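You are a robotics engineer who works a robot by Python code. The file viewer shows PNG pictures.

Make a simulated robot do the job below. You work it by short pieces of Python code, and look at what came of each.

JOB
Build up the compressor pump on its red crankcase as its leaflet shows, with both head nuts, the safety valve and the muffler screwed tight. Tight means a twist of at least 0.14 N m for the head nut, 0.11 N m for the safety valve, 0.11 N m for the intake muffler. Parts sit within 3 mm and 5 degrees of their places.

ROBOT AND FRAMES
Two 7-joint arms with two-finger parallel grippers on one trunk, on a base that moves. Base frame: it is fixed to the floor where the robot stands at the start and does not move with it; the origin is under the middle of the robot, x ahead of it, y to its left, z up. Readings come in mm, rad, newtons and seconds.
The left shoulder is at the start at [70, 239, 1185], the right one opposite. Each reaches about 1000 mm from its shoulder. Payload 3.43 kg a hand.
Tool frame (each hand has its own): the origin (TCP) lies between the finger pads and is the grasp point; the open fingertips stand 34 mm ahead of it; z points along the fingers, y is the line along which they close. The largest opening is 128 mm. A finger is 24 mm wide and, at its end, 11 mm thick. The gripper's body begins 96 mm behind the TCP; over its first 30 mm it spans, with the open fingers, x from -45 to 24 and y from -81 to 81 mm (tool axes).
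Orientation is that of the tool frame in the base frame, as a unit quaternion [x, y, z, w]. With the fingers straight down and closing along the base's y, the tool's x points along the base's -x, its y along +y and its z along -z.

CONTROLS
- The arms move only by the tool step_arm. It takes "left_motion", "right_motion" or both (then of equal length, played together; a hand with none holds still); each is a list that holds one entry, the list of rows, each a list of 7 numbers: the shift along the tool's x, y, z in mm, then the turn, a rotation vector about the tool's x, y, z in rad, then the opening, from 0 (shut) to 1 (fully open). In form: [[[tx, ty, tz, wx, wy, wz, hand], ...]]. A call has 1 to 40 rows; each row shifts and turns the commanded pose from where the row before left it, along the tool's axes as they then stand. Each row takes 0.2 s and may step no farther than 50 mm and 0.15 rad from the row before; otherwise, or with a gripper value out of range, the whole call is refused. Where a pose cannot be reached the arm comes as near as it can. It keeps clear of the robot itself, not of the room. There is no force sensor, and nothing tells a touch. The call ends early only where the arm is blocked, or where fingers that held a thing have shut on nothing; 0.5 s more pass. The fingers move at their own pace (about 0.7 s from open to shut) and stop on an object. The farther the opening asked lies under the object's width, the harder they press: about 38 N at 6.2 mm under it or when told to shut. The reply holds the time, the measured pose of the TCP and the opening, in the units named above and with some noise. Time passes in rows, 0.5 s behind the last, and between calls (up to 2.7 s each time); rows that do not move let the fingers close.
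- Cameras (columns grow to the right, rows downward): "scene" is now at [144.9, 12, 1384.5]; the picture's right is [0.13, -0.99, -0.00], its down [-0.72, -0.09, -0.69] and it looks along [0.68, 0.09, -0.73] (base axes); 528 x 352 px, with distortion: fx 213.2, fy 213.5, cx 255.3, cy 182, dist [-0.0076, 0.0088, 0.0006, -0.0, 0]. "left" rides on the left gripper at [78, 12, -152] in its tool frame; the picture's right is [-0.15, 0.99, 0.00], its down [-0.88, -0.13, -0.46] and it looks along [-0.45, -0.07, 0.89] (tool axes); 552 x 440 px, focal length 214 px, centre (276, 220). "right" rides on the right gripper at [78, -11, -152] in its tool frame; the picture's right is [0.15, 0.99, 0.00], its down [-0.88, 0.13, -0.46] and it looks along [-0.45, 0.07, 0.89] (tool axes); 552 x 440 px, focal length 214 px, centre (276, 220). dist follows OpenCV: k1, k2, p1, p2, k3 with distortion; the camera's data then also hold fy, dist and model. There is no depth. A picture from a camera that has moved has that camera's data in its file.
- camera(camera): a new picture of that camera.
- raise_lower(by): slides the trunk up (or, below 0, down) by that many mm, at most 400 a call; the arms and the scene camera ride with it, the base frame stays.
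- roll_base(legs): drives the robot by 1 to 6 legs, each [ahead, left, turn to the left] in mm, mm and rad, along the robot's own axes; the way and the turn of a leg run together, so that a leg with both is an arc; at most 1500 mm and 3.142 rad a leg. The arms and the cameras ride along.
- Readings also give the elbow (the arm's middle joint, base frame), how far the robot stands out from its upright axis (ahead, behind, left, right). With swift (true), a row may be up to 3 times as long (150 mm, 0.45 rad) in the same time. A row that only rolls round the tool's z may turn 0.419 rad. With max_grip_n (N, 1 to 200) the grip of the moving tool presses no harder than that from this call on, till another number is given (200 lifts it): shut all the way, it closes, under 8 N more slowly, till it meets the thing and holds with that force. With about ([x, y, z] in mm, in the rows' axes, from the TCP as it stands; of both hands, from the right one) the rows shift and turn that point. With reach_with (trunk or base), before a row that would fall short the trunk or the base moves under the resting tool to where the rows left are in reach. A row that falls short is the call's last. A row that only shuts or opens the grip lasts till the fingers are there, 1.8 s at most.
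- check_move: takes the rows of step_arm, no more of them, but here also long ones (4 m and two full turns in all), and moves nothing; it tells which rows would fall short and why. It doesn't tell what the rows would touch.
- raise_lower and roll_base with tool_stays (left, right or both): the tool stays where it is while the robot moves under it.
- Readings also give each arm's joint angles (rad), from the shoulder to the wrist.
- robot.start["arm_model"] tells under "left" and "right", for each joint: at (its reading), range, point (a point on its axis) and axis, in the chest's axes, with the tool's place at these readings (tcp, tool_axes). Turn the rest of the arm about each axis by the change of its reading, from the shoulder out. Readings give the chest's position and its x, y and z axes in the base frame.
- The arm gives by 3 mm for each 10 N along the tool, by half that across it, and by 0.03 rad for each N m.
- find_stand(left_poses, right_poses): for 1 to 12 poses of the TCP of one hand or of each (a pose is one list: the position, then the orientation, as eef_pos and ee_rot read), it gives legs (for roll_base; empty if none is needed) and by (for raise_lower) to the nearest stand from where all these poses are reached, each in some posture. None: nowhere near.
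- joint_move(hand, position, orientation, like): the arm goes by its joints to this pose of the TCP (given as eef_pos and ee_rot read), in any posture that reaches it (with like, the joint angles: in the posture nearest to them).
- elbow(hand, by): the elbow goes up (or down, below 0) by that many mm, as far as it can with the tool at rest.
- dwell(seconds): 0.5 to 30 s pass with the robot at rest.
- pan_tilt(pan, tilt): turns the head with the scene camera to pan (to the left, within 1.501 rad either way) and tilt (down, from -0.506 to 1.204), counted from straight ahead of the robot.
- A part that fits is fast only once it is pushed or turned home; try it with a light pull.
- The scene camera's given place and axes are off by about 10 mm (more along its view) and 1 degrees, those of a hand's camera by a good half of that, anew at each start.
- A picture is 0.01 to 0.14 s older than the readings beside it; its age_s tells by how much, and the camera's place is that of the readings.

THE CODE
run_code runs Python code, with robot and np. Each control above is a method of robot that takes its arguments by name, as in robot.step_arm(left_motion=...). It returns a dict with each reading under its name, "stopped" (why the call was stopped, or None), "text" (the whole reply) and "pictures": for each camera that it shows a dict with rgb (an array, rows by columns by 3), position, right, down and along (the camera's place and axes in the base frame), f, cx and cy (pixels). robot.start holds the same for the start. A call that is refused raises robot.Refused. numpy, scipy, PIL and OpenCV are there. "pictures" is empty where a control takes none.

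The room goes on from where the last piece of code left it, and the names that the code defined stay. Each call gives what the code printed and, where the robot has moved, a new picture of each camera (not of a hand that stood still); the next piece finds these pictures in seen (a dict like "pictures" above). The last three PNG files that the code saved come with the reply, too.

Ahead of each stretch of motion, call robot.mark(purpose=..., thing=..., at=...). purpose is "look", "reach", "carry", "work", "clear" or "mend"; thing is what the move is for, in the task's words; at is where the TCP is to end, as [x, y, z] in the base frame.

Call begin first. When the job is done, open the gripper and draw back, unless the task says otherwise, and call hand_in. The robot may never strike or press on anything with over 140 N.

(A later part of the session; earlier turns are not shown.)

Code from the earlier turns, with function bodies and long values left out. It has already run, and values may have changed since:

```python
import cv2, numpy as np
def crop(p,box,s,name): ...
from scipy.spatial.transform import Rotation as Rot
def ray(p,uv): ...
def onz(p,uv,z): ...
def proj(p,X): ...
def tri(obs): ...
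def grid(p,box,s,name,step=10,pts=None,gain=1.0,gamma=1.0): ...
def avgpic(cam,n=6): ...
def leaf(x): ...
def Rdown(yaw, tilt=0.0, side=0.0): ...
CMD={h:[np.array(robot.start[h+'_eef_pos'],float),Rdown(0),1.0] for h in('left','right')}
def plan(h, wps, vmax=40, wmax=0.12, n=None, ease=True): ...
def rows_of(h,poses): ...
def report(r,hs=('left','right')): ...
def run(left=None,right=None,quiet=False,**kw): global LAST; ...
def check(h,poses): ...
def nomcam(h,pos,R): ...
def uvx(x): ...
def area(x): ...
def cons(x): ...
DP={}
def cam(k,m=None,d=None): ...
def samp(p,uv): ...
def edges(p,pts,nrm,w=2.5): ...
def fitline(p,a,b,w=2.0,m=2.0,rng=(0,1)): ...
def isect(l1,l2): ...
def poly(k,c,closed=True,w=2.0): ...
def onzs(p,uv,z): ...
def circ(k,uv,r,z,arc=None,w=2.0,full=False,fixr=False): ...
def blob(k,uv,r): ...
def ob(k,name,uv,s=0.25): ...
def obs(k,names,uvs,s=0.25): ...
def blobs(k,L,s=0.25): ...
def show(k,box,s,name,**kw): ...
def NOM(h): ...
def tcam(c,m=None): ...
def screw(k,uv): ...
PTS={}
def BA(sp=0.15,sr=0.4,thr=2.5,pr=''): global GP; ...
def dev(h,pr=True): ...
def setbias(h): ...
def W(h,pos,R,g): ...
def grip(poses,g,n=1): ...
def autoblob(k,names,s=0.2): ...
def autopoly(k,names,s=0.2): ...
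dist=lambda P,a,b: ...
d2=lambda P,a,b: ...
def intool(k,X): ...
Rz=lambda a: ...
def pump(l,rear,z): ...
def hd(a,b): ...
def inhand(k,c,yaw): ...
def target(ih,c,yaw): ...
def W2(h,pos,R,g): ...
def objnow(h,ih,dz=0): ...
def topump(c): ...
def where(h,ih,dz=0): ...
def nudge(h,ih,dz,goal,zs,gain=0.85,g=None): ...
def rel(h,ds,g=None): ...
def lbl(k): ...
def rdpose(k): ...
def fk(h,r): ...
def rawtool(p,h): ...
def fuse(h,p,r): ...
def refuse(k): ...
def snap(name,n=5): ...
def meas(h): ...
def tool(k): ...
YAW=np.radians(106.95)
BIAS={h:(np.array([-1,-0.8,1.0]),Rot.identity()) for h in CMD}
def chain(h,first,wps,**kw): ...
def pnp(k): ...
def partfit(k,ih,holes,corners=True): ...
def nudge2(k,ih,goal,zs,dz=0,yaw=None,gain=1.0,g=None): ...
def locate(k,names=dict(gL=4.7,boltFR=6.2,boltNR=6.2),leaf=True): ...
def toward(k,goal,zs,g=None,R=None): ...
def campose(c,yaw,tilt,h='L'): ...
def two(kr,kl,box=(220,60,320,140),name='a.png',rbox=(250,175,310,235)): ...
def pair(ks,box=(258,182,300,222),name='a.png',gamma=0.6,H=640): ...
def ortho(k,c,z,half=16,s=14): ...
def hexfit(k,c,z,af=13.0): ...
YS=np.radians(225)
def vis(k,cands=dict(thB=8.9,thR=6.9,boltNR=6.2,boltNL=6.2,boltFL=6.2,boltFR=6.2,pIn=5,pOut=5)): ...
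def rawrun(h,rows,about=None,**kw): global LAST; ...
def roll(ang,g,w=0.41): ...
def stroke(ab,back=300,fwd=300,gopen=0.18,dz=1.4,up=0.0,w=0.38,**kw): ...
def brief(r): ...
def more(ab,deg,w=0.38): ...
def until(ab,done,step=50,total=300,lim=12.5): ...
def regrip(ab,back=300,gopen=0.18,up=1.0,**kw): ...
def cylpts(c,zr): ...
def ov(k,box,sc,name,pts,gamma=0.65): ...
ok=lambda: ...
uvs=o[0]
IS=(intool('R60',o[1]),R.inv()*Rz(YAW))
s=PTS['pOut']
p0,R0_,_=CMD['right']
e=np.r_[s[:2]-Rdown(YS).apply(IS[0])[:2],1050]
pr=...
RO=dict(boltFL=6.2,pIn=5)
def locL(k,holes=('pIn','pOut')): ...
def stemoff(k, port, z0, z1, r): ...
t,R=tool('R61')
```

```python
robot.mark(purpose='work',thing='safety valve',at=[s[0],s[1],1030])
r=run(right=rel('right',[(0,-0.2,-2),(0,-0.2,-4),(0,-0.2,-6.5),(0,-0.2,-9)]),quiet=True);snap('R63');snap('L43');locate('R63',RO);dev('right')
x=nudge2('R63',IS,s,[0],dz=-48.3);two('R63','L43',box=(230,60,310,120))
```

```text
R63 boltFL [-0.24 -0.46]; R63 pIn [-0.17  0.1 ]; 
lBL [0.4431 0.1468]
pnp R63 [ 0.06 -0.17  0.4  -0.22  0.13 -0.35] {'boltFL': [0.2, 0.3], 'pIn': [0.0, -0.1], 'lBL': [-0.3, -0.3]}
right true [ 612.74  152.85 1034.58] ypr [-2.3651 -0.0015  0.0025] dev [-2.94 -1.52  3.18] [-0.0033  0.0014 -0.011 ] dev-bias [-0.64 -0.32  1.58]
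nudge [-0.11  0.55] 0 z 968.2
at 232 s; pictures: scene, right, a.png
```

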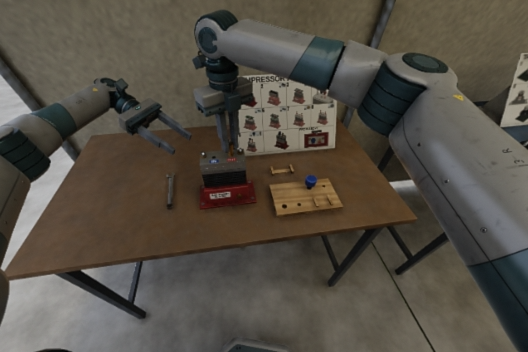

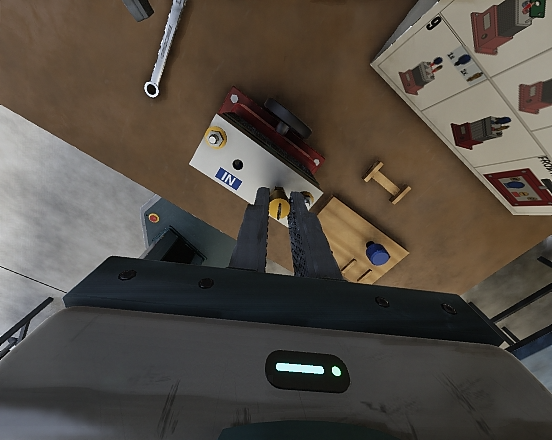

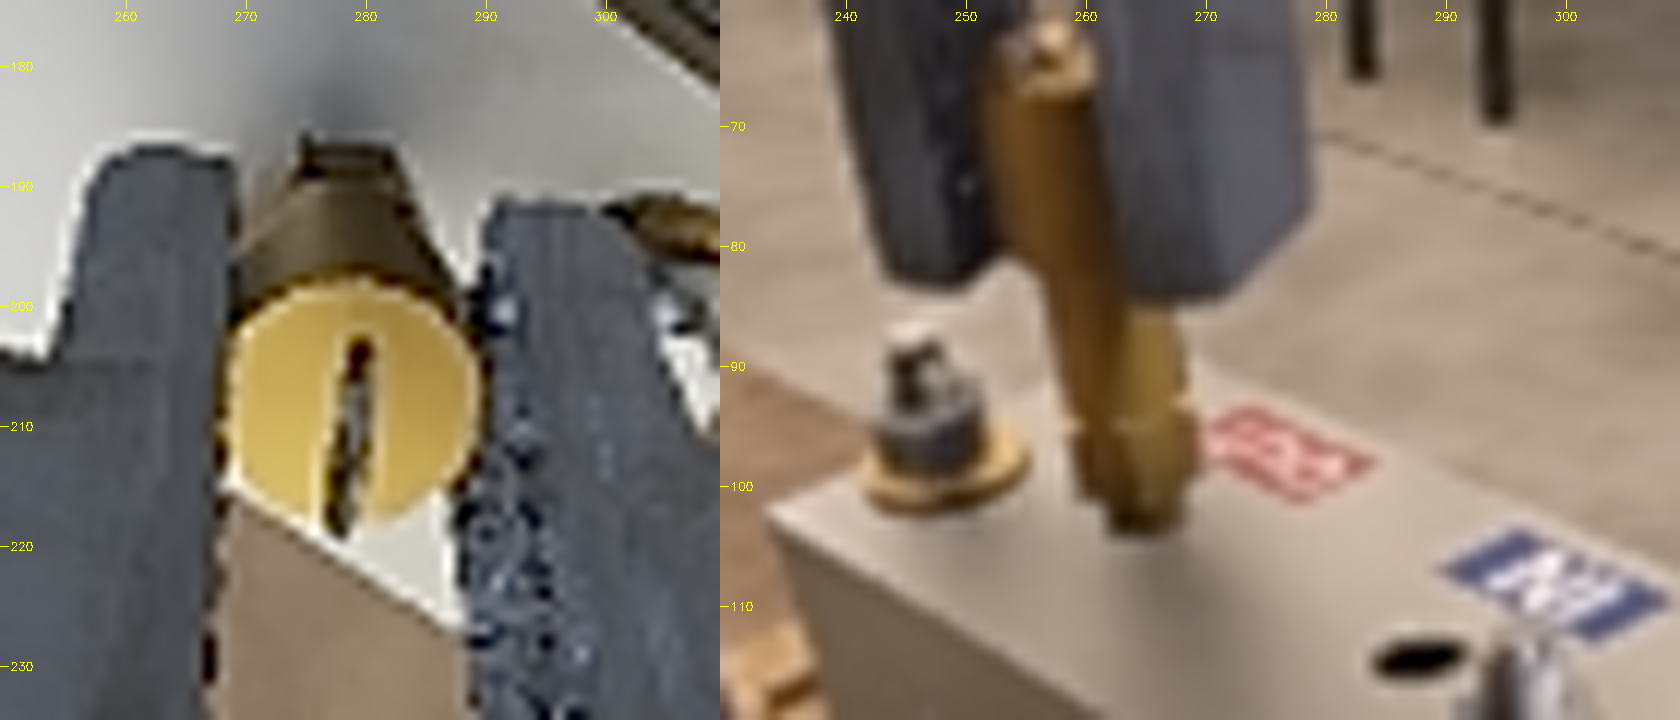

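```python
AB=[-0.5,0,0]
r=rawrun('right',[[0,0,1.3,0,0,0.14,0]]+roll(np.radians(300)-0.14,0,0.36),about=AB);brief(r)
snap('R64');snap('L44');two('R64','L44',box=(230,60,310,120))
```

```text
t 235.3 z 1033.08 dev [-2.4 -2.5  3. ] rot [-3.4  1.1  1.4] open 18.8 q7 2.595
at 235 s; pictures: scene, right, a.png
```

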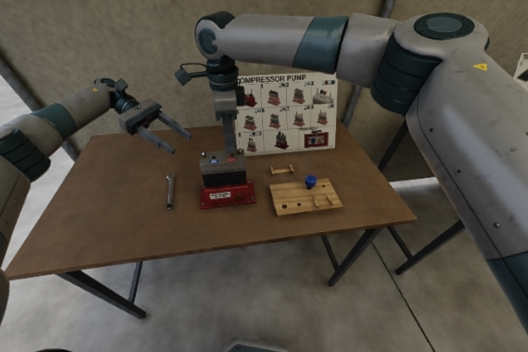

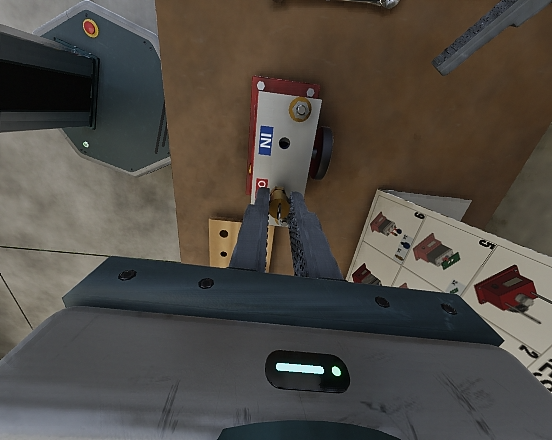

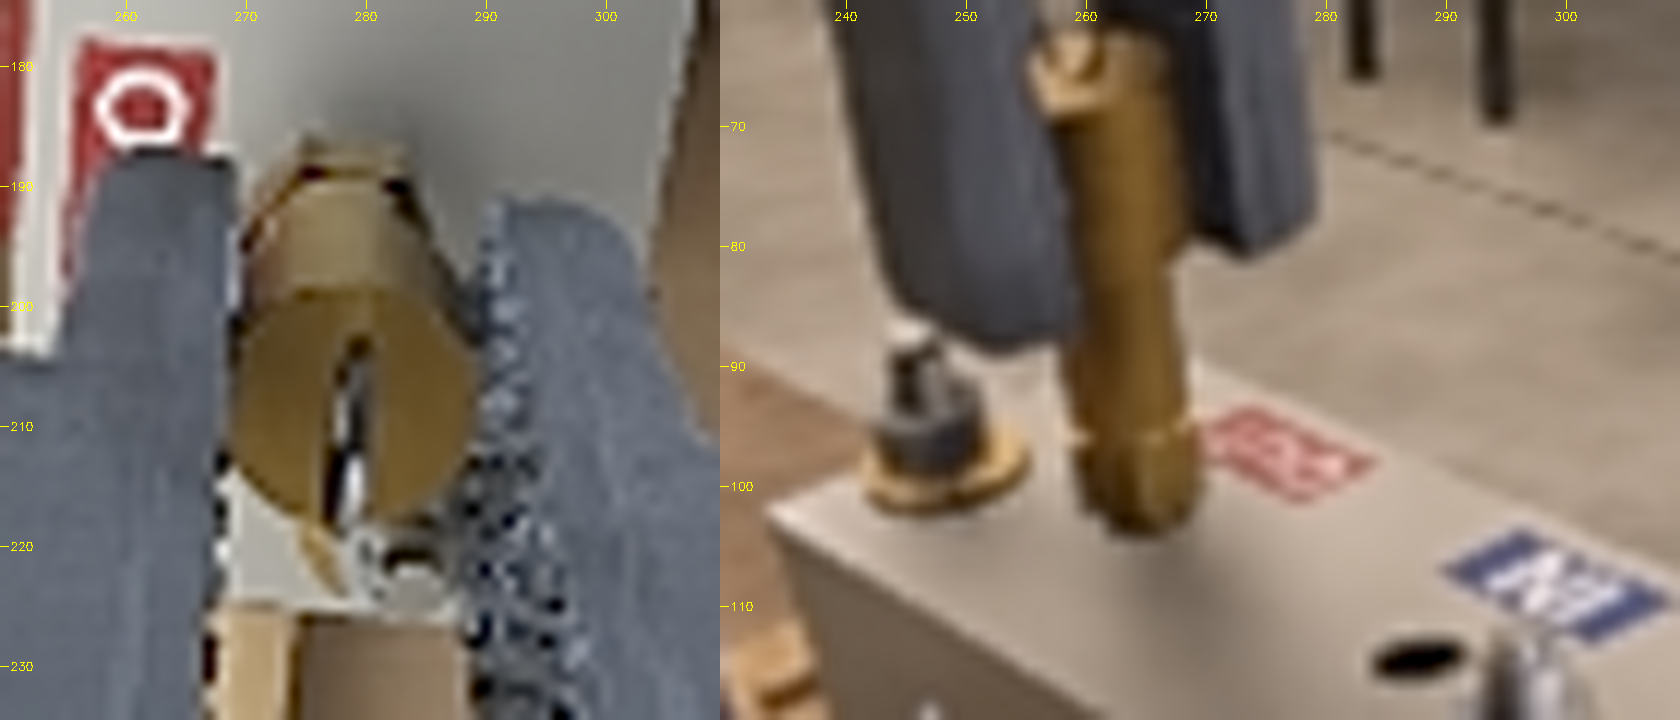

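```python
def regrip(ab,back=300,gopen=0.18,up=0.0,**kw):
    rows=[[0,0,0,0,0,0,gopen]]+([[0,0,-up,0,0,-0.14,gopen]] if up else [])+roll(-np.radians(back)+(0.14 if up else 0),gopen)+[[0,0,0,0,0,0,0]]
    r=rawrun('right',rows,about=ab,**kw);brief(r);return r
def turn(ab,deg,dz,w=0.36):
    r=rawrun('right',[[0,0,dz,0,0,0.14,0]]+roll(np.radians(deg)-0.14,0,w),about=ab);brief(r);return r
regrip(AB,gopen=0.22,max_grip_n=30);snap('R65');snap('L45');turn(AB,300,1.2);snap('R66');snap('L46')
pair(['R65','R66'],box=(258,182,300,224));pair(['L43','L44','L46'],box=(248,80,282,112),name='b.png',gamma=0.8,H=450)
```

```text
t 239.6 z 1032.6 dev [-2.2 -1.2  2.5] rot [-3.3  1.7 -3.2] open 18.9 q7 -2.615
t 243.4 z 1030.95 dev [-2.6 -1.4  2. ] rot [-1.   3.4 -6.3] open 18.9 q7 2.604
at 243 s; pictures: scene, a.png, b.png
```

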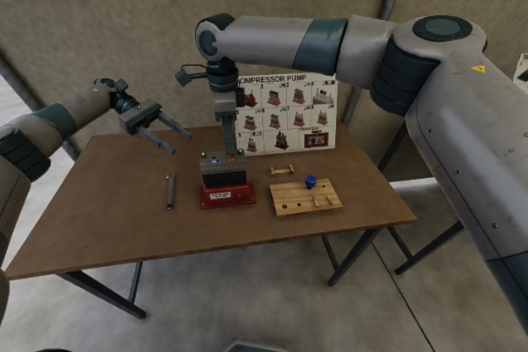

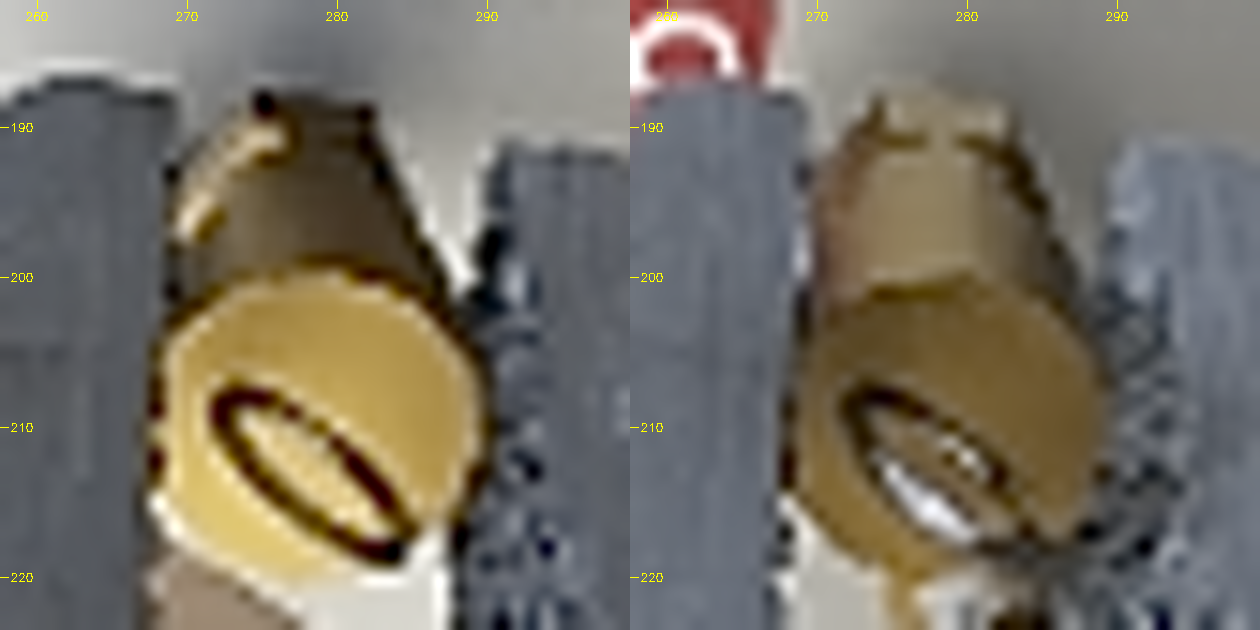

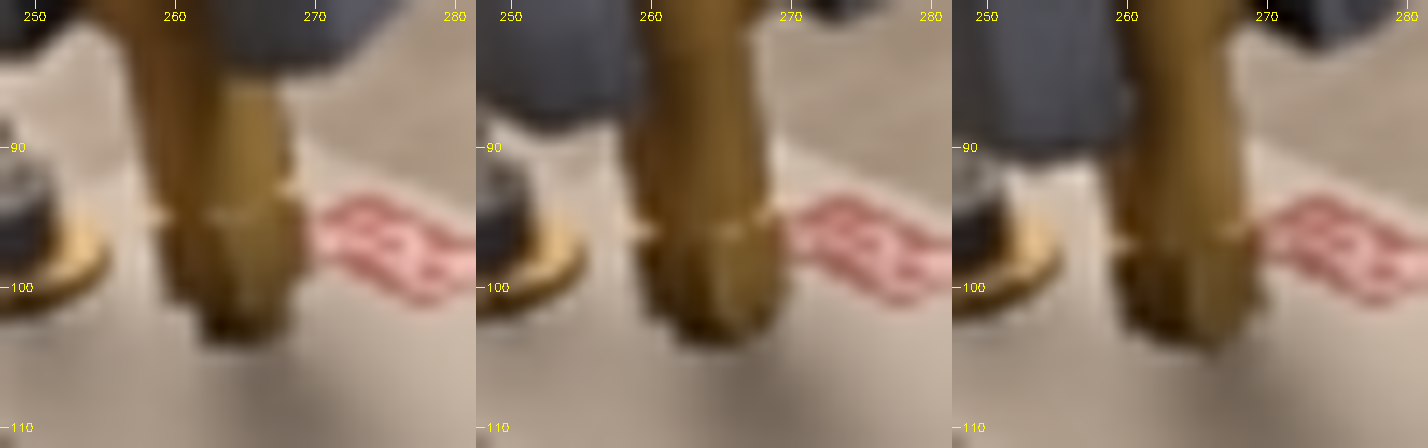

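```python
regrip(AB,gopen=0.22,up=1.0);snap('R67');turn(AB,300,1.2);snap('R68');snap('L48')
pair(['R67','R68'],box=(258,182,300,224));pair(['L44','L46','L48'],box=(248,80,282,112),name='b.png',gamma=0.8,H=450)
```

```text
t 247.6 z 1031.87 dev [-2.1 -0.9  2. ] rot [-3.5  2.  -2.7] open 18.7 q7 -2.615
t 251.4 z 1030.27 dev [-3.6 -0.1  1.6] rot [ 1.9  5.1 -5.6] open 18.6 q7 2.608
at 251 s; pictures: scene, a.png, b.png
```

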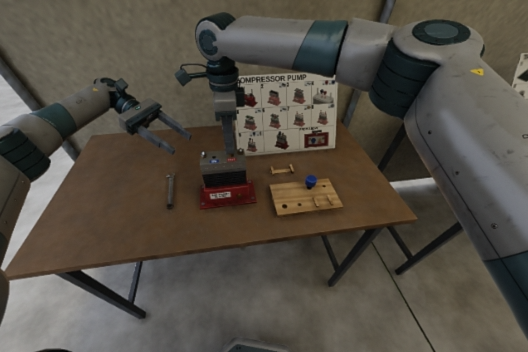

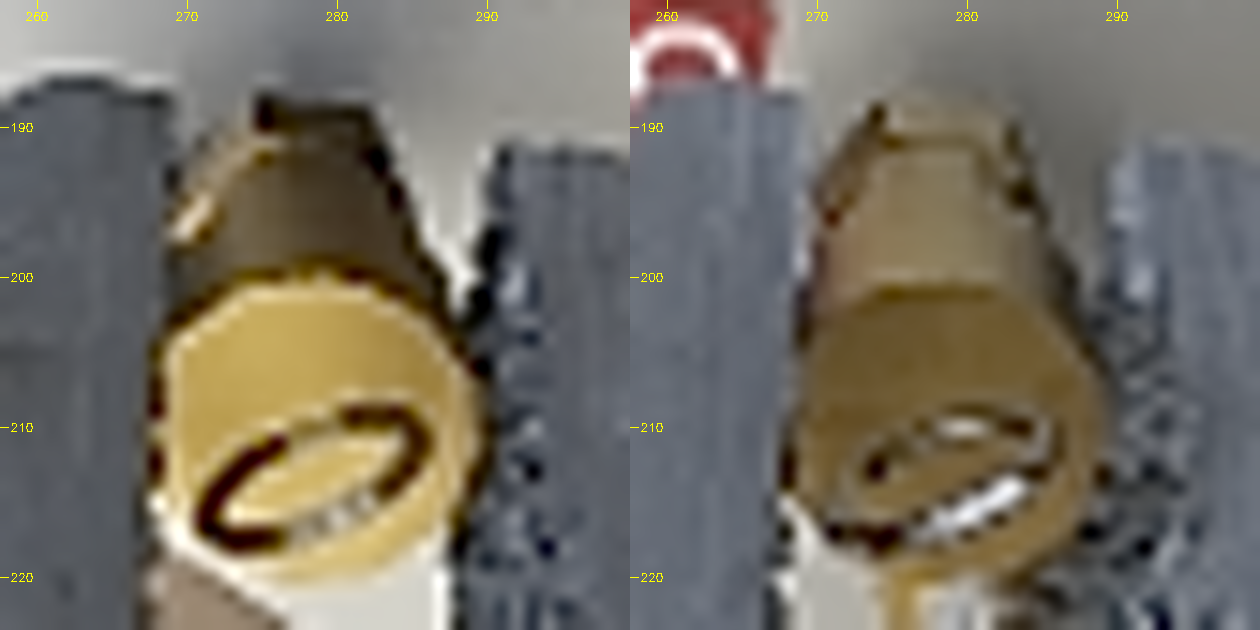

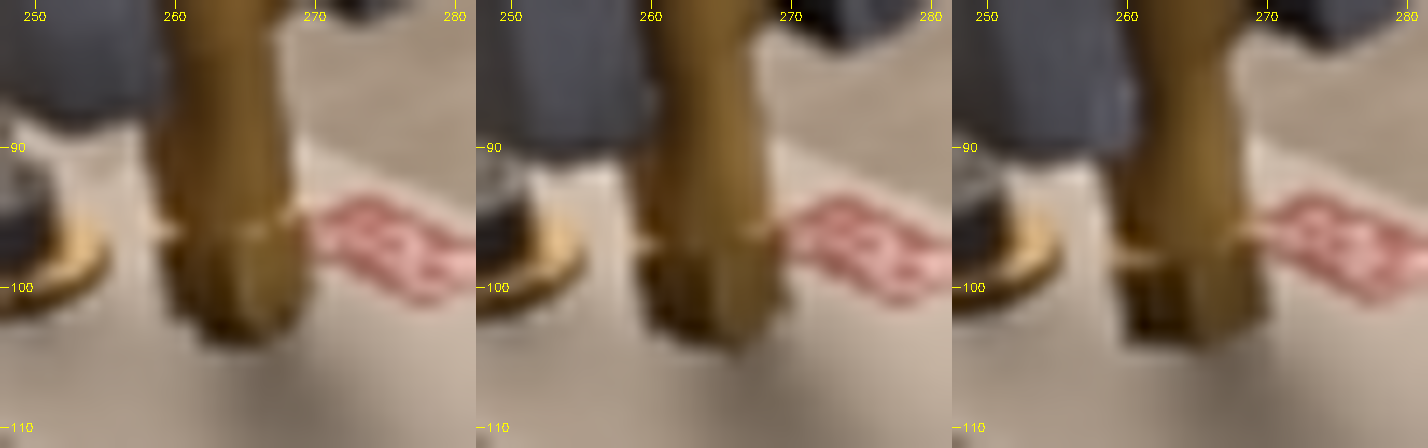

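```python
regrip(AB,gopen=0.22,up=0.5);snap('R69');turn(AB,130,0.4);snap('R70');snap('L50')
pair(['R69','R70'],box=(258,182,300,224));pair(['L46','L48','L50'],box=(248,80,282,112),name='b.png',gamma=0.8,H=450)
```

```text
t 255.6 z 1030.35 dev [-2.2 -0.9  1.2] rot [-4.7  2.7 -8.1] open 18.7 q7 -2.609
t 257.7 z 1030.94 dev [-2.6 -3.1  2.1] rot [-0.4  3.8 -8.6] open 18.8 q7 -0.342
at 258 s; pictures: scene, right, a.png, b.png
```

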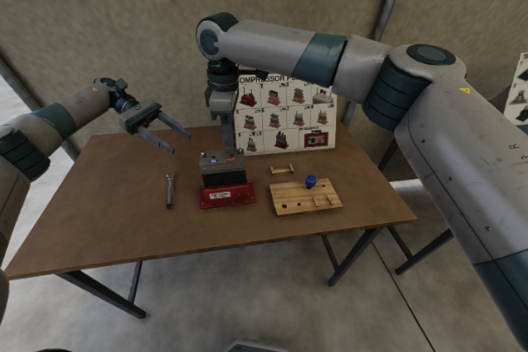

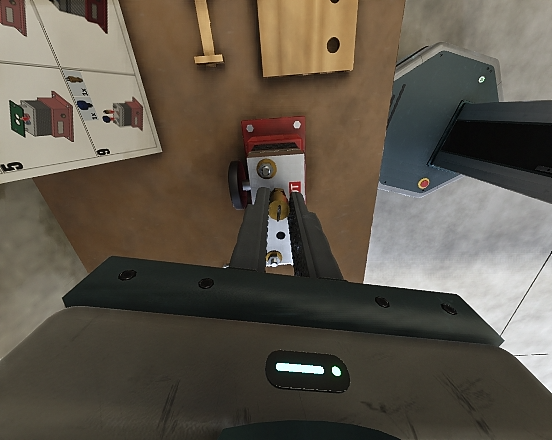

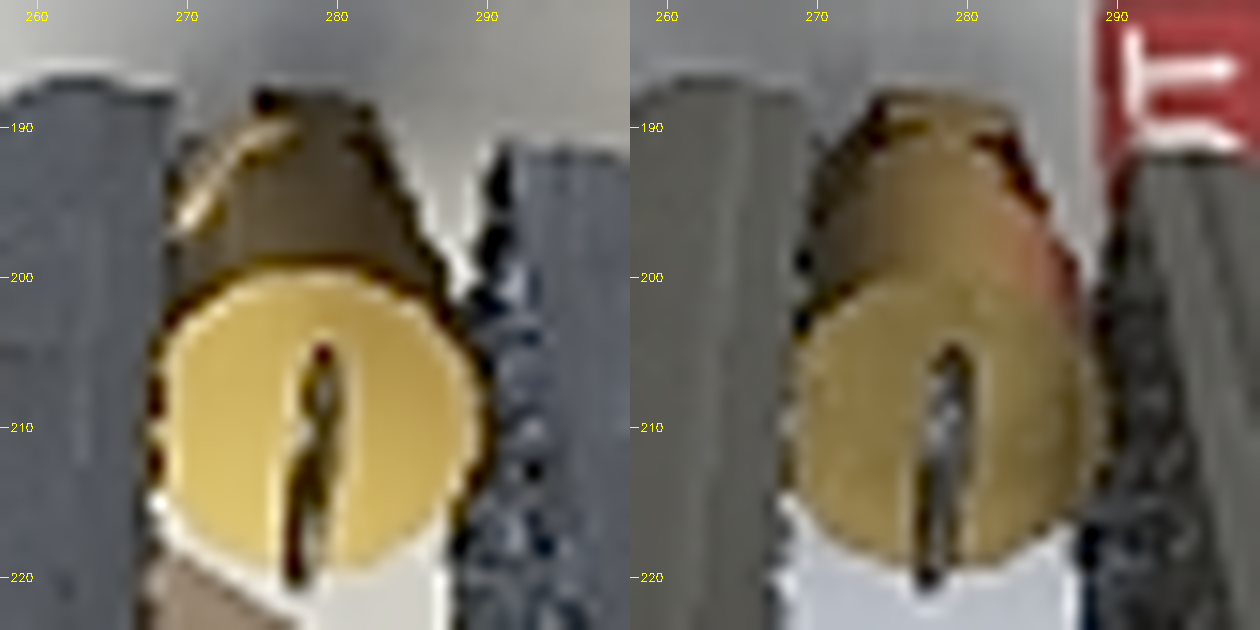

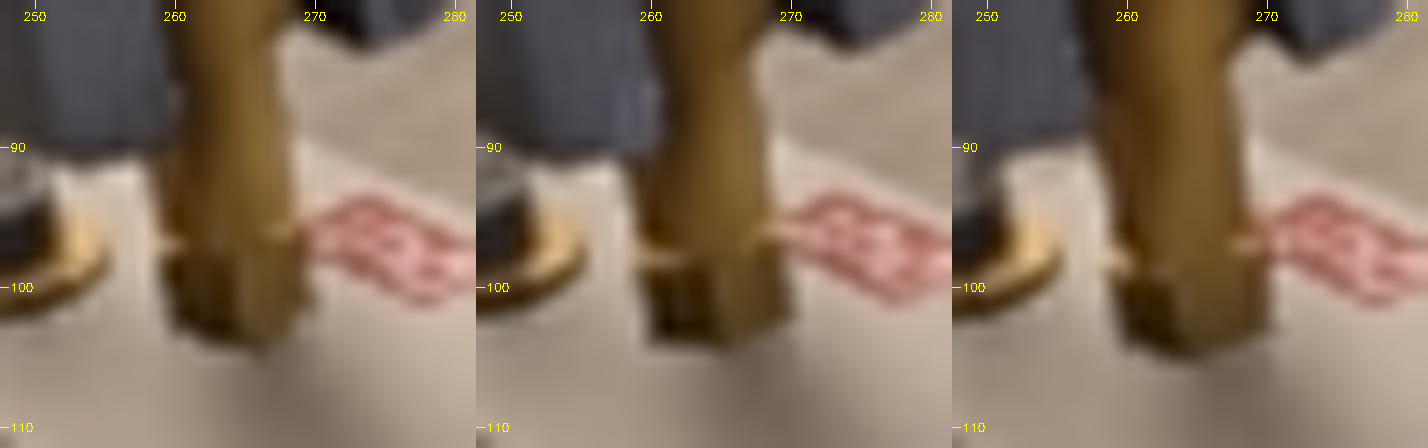

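```python
more(AB,85,0.3);snap('R71');snap('L51')
pair(['R70','R71'],box=(258,182,300,224))
```

```text
t 259.6 z 1030.36 dev [-2.  -1.7  1.6] rot [ 0.8 -0.7 -4.5] open 18.7 q7 1.138
at 260 s; pictures: scene, right, a.png
```

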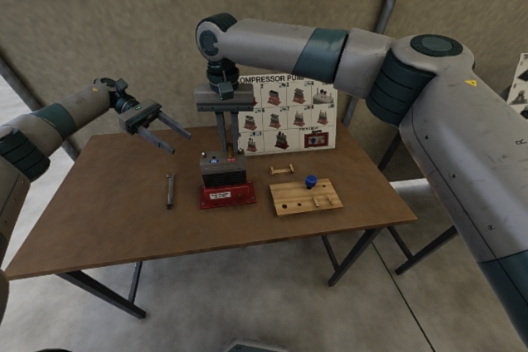

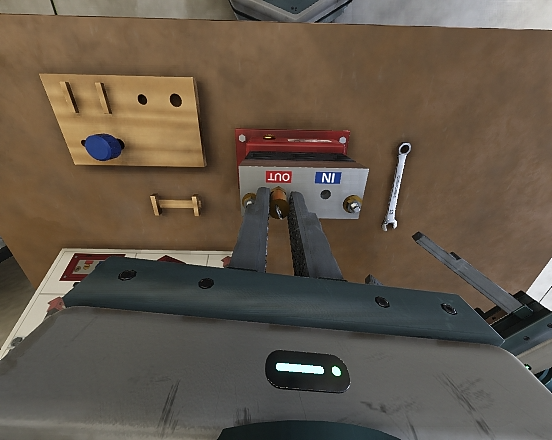

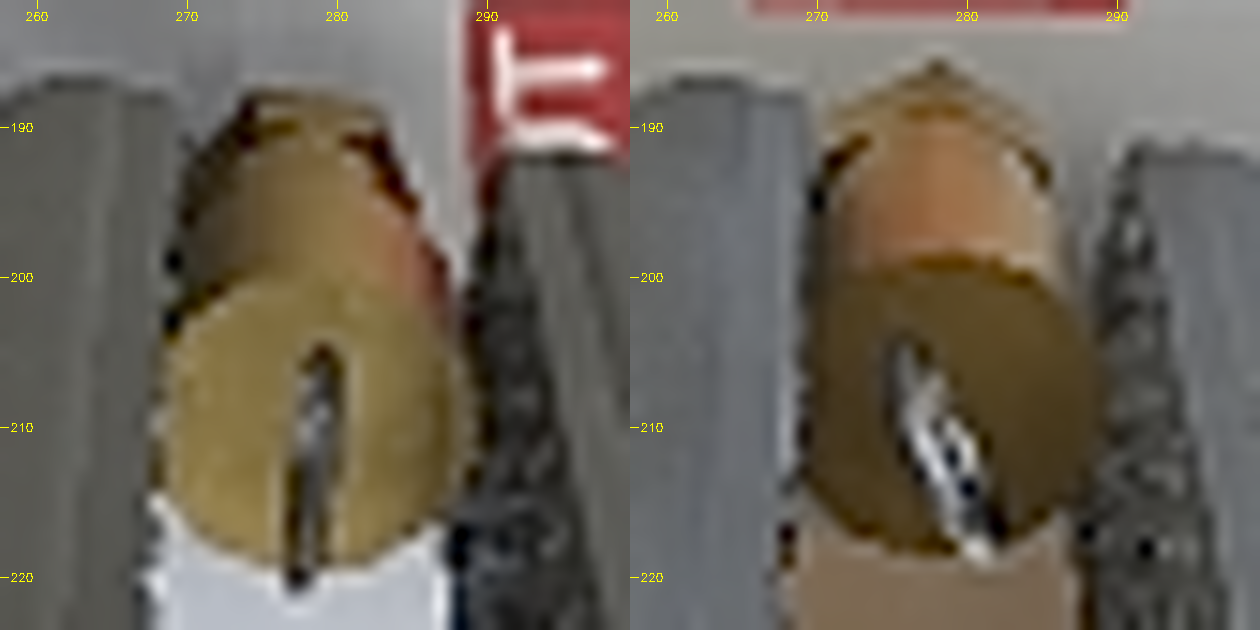

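```python
r=rawrun('right',[[0,0,0,0,0,0,0],[0,0,0,0,0,0.12,0]],about=AB,max_grip_n=200);brief(r);snap('R72')
r=rawrun('right',[[0,0,0,0,0,0.12,0]],about=AB);brief(r);snap('R73');snap('L53')
pair(['R71','R72','R73'],box=(258,182,300,224),H=460)
```

```text
t 260.7 z 1030.4 dev [-2.5 -1.5  1.6] rot [-1.1  1.8  1.2] open 18.2 q7 1.251
t 261.9 z 1029.8 dev [-3.  -1.7  1. ] rot [-2.4  3.4  5.7] open 18.2 q7 1.365
at 262 s; pictures: scene, right, a.png
```

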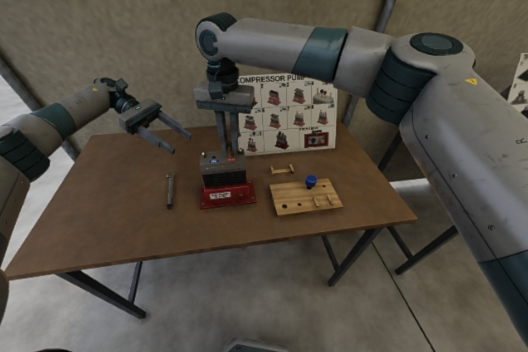

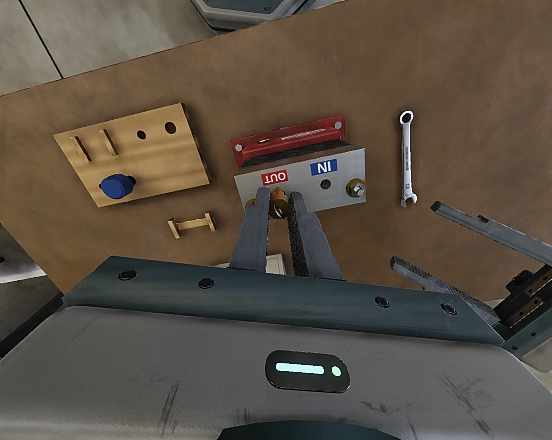

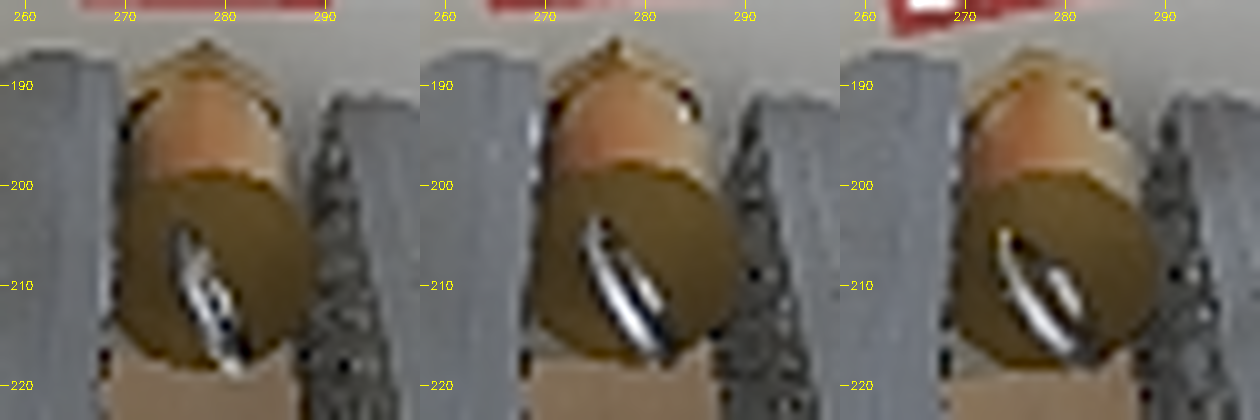

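```python
p0,R0_,_=CMD['right'];g=np.array([665.9,-102.8,861.]);yn=YAW
robot.mark(purpose='clear',thing='safety valve',at=(p0+[0,0,45]).tolist())
run(right=[(p0,R0_,0.23)],quiet=True)
robot.mark(purpose='reach',thing='intake muffler',at=[g[0],g[1],878])
pr=plan('right',[(p0+[0,0,48],Rz(0.2)*R0_,0.25),W('right',[635,30,1070],Rdown(0.65),0.33),W('right',[g[0],g[1]+8,975],Rdown(yn-0.35),0.38),W('right',[g[0],g[1],906],Rdown(yn),0.38)],vmax=28,wmax=0.135)
r=run(right=pr);snap('R74');snap('L54');dev('right')
o=circ('R74',proj(cam('R74'),g),17.9,860.7,w=2,full=True,arc=[(0,180)]);print(o,tool('R74')[0])
two('R74','L54',box=(215,40,345,150),rbox=(245,160,315,230))
```

```text
right pos [ 663.  -104.8  906. ] err [-5.2 -3.2  1.6] roterr [ 0.003  0.007 -0.01 ] open 48.7 q [1.522, 0.429, -1.592, 1.511, 1.531, -1.524, -0.778]
t 267.5 stopped None chest [5.8, 1.2, 1183.8]
right true [ 663.68 -103.67  906.91] ypr [ 1.8605 -0.0038  0.0036] dev [-4.52 -2.07  2.51] [ 0.0021  0.0066 -0.0081] dev-bias [-2.22 -0.87  0.91]
(array([275.475 , 196.5892]), array([ 665.8455, -102.3896,  860.7   ]), np.float64(18.000201749070573), np.float64(0.0881151497497985)) [ 663.684  -103.6655  906.9092]
at 267 s; pictures: scene, right, a.png
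```

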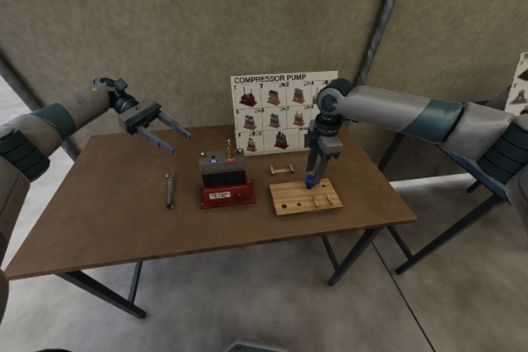

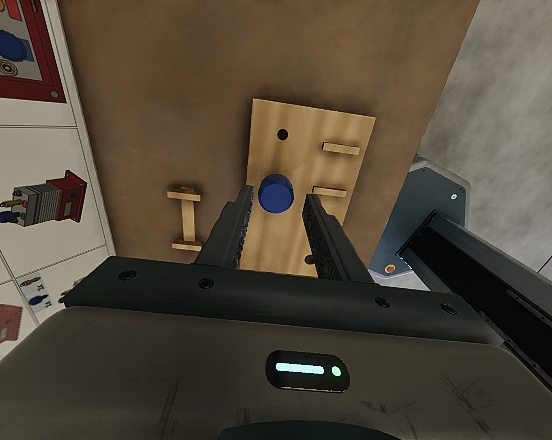

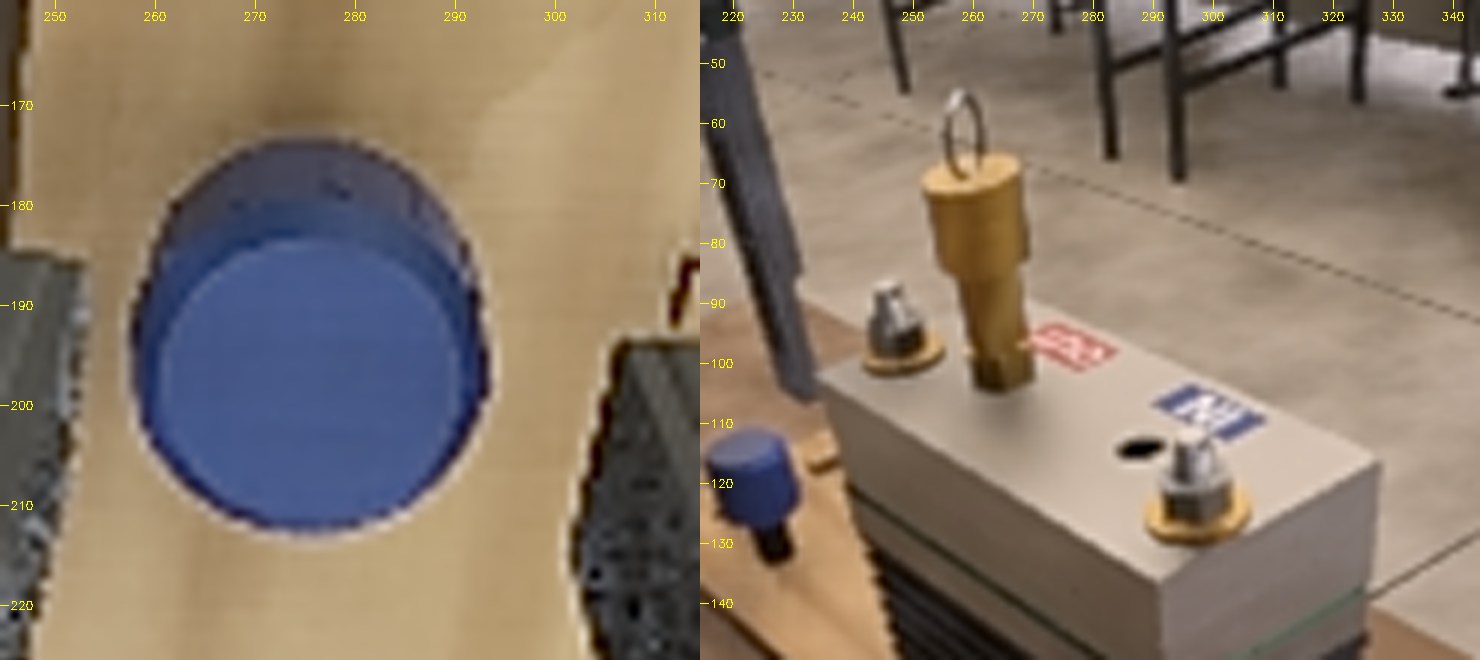

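```python
g=o[1]
r=run(right=grip(toward('R74',g,[893,882,877.5]),0));snap('R75');dev('right');t,R=tool('R75')
o=circ('R75',proj(cam('R75'),np.r_[t[:2],860.7]),18,860.7,w=2,full=True,arc=[(20,160)],fixr=True);uvs=o[0];IS=(intool('R75',o[1]),R.inv()*Rz(YAW));print(o,IS[0],t)
o2=circ('R75',proj(cam('R75'),np.r_[t[:2],864]),15,864,w=1.5,full=True,arc=[(170,370)]);print(o2,intool('R75',o2[1]))
if 33<r['right_opening']<38:
    BIAS['right']=(np.array([-2.8,-1.6,1.6]),Rot.from_rotvec([-0.0005,0.002,-0.006]))
    s=PTS['pIn'];p0,R0_,_=CMD['right'];e=np.r_[s[:2]-Rdown(YS).apply(IS[0])[:2],1054]
    pr=chain('right',[(p0+[0,0,6],R0_,0),(p0+[0,0,20],R0_,0)],[(p0+[0,3,95],Rz(0.25)*R0_,0),W('right',pump(-150,-5,1100),Rdown(2.9),0),W('right',pump(-20,0,1120),Rdown(YS-0.45),0),W('right',e+[0,0,56],Rdown(YS-0.15),0),W('right',e+[0,0,20],Rdown(YS),0),W('right',e,Rdown(YS),0)],vmax=27)
    c=check('right',pr)
    if 'every row' in c['text']:
        robot.mark(purpose='carry',thing='intake muffler',at=(e-[0,0,14]).tolist())
        r=run(right=pr);snap('R76');snap('L55');vis('R76');two('R76','L55',box=(225,30,345,140))
```

```text
toward [2.16 1.28] 906.91
right pos [ 665.9 -101.7  877.1] err [-4.5 -1.4  2.1] roterr [ 0.002  0.005 -0.01 ] open 34.3 q [1.48, 0.417, -1.604, 1.487, 1.492, -1.491, -0.785]
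t 269.4 stopped None chest [5.7, 1.3, 1183.7]
right true [ 666.49 -101.74  878.1 ] ypr [ 1.8592 -0.0025  0.002 ] dev [-3.87 -1.41  3.11] [ 0.0013  0.0047 -0.0094] dev-bias [-1.57 -0.21  1.51]
(array([278.8277, 206.5811]), array([ 666.8634, -102.9758,  860.7   ]), np.float64(18.0), np.float64(0.09716580693378063)) [ 1.3392 -0.0393 17.3947] [ 666.4914 -101.7353  878.0981]
(array([278.9322, 208.1797]), array([ 666.8055, -102.9044,  864.    ]), np.float64(15.08570457618827), np.float64(0.07043736348580687)) [ 1.2459  0.0026 14.095 ]
right 24 every row is in reach
right pos [ 597.1  199.4 1055.5] err [-2.6 -1.4  3.1] roterr [ 0.001  0.003 -0.006] open 34.3 q [1.71, -0.209, -1.447, 1.103, 1.648, -1.712, -2.601]
t 274.8 stopped None chest [6.4, 3.3, 1182.4]
at 275 s; pictures: scene, right, b.png, a.png
```

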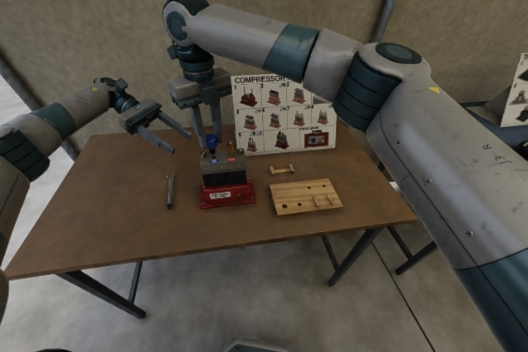

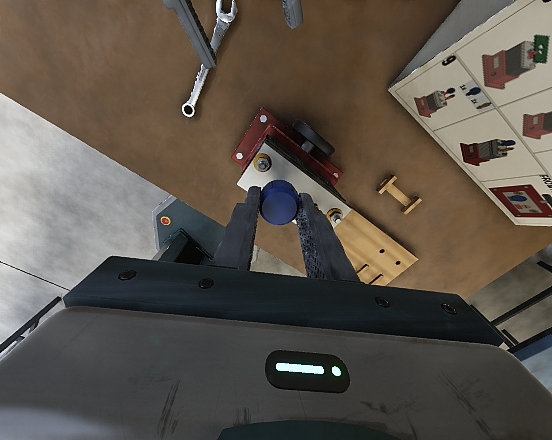

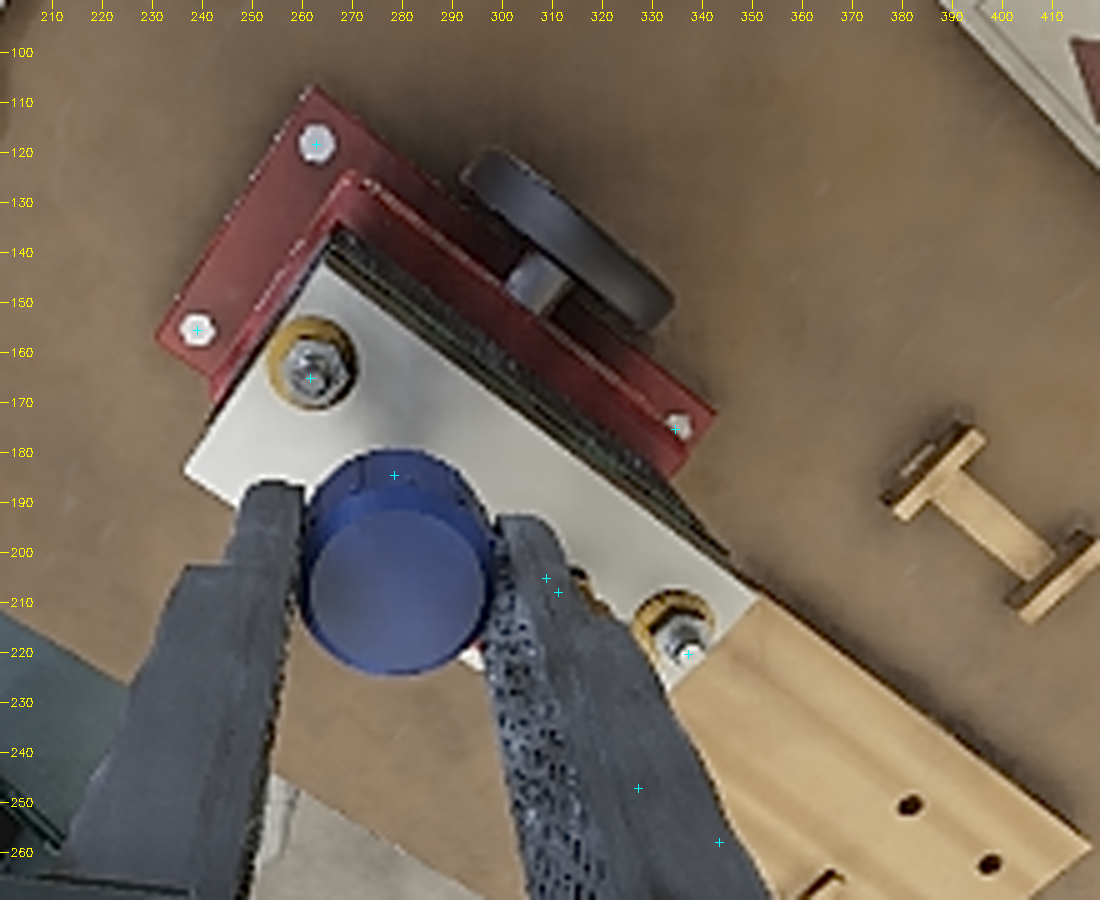

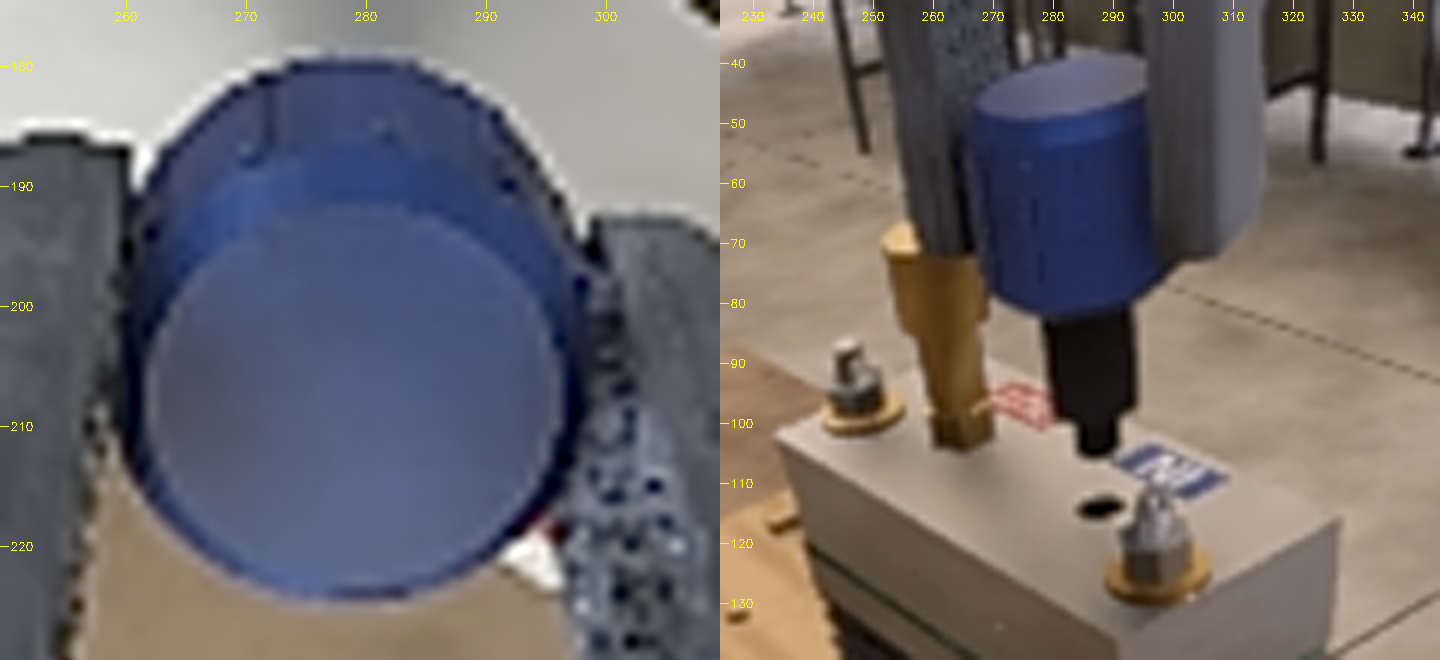

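```python
def locR(k):
    autoblob(k,dict(boltFL=6.2,boltNL=6.2));p=cam(k)
    uv=proj(p,[PTS['pFR']*.6+PTS['pFL']*.4,PTS['pFL'],PTS['pNL'],PTS['pNL']*.9+PTS['pNR']*.1]);u=poly(k,uv,False);obs(k,'pFL pNL',u,0.3);print(u-uv[1:3]);lbl(k);pnp(k)
def locL2(k,holes=('pIn',)):
    uv=proj(cam(k),[PTS[n] for n in('pFR','pFL','pNL')]);uv[2]=uv[2];u=poly(k,uv,False);ob(k,'pFL',u[0],0.3)
    for n in holes: ob(k,n,blob(k,proj(cam(k),PTS[n]),4.8),0.2)
    pnp(k)
locR('R76');x=nudge2('R76',IS,s,[0],dz=-54.4);locL2('L55');stemoff('L55',s,986,991,4.3);stemoff('L55',s,997,1008,9)
print(dev('right'))
```

```text
R76 boltFL [ 0.01 -0.25]; R76 boltNL [-0.07  0.01]; 
[[0.0316 0.0698]
 [0.1592 0.2182]]
lBL [0.4235 0.1507]
pnp R76 [-0.08 -0.16  0.26 -0.13 -0.02 -0.21] {'boltFL': [0.1, 0.2], 'boltNL': [0.1, -0.0], 'pFL': [0.1, -0.0], 'pNL': [-0.1, -0.2], 'lBL': [-0.2, -0.2]}
nudge [ 0.45 -0.89] 0 z 983.89
pnp L55 [ 0.55  0.8   0.21 -0.39  0.29  0.16] {'pFL': [0.1, 0.4], 'pIn': [0.1, -0.0]}
side dir [ 0.95 -0.32] offset/width [[-0.61, 8.78], [-0.64, 8.65], [-0.69, 8.66], [-0.68, 8.98], [-0.63, 10.33]]
side dir [ 0.95 -0.32] offset/width [[-0.66, 17.0], [-0.62, 17.3], [-0.76, 17.1], [-0.71, 17.46], [-0.49, 17.21]]
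right true [ 596.51  199.85 1055.98] ypr [-2.356  -0.0001 -0.0007] dev [-3.15 -0.97  3.58] [-0.0001  0.0026 -0.0058] dev-bias [-0.35  0.63  1.98]
(array([-3.1455, -0.9658,  3.5759]), Rotation.from_matrix(array([[ 1.    ,  0.0058,  0.0026],
                            [-0.0058,  1.    ,  0.0001],
                            [-0.0026, -0.0001,  1.    ]])))
at 275 s; pictures: none, as the robot has not moved
```

```python
r=run(right=nudge2('R76',IS,s,[979,975.8],dz=-54.4,gain=0.9),quiet=True);snap('R77');snap('L56')
locR('R77');x=nudge2('R77',IS,s,[0],dz=-54.4);DP['L56']=DP['L55'];locL2('L56',());stemoff('L56',s,989,1000,8.6);dev('right')
two('R77','L56',box=(245,60,335,135))
```

```text
nudge [ 0.4 -0.8] 0 z 983.89
R77 boltFL [-0.3  -0.27]; R77 boltNL [-0.32 -0.06]; 
[[-0.239   0.0198]
 [-0.1463  0.0022]]
lBL [-0.319  -0.0139]
pnp R77 [ 0.21  0.04  0.   -0.18  0.4   0.14] {'boltFL': [0.1, 0.2], 'boltNL': [0.1, -0.0], 'pFL': [-0.1, -0.1], 'pNL': [-0.1, -0.1], 'lBL': [0.1, -0.1]}
nudge [-0.91 -0.05] 0 z 974.66
pnp L56 [ 0.64  0.82  0.21 -0.4   0.29  0.14] {'pFL': [0.3, 0.3]}
side dir [ 0.95 -0.32] offset/width [[0.95, 16.81], [1.01, 17.3], [0.95, 17.27], [0.94, 16.74], [1.12, 17.68]]
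right true [ 597.6   199.31 1046.43] ypr [-2.3559 -0.0003 -0.0009] dev [-2.46 -0.7   2.12] [-0.0001  0.0028 -0.0057] dev-bias [0.34 0.9  0.52]
at 276 s; pictures: scene, right, a.png
```

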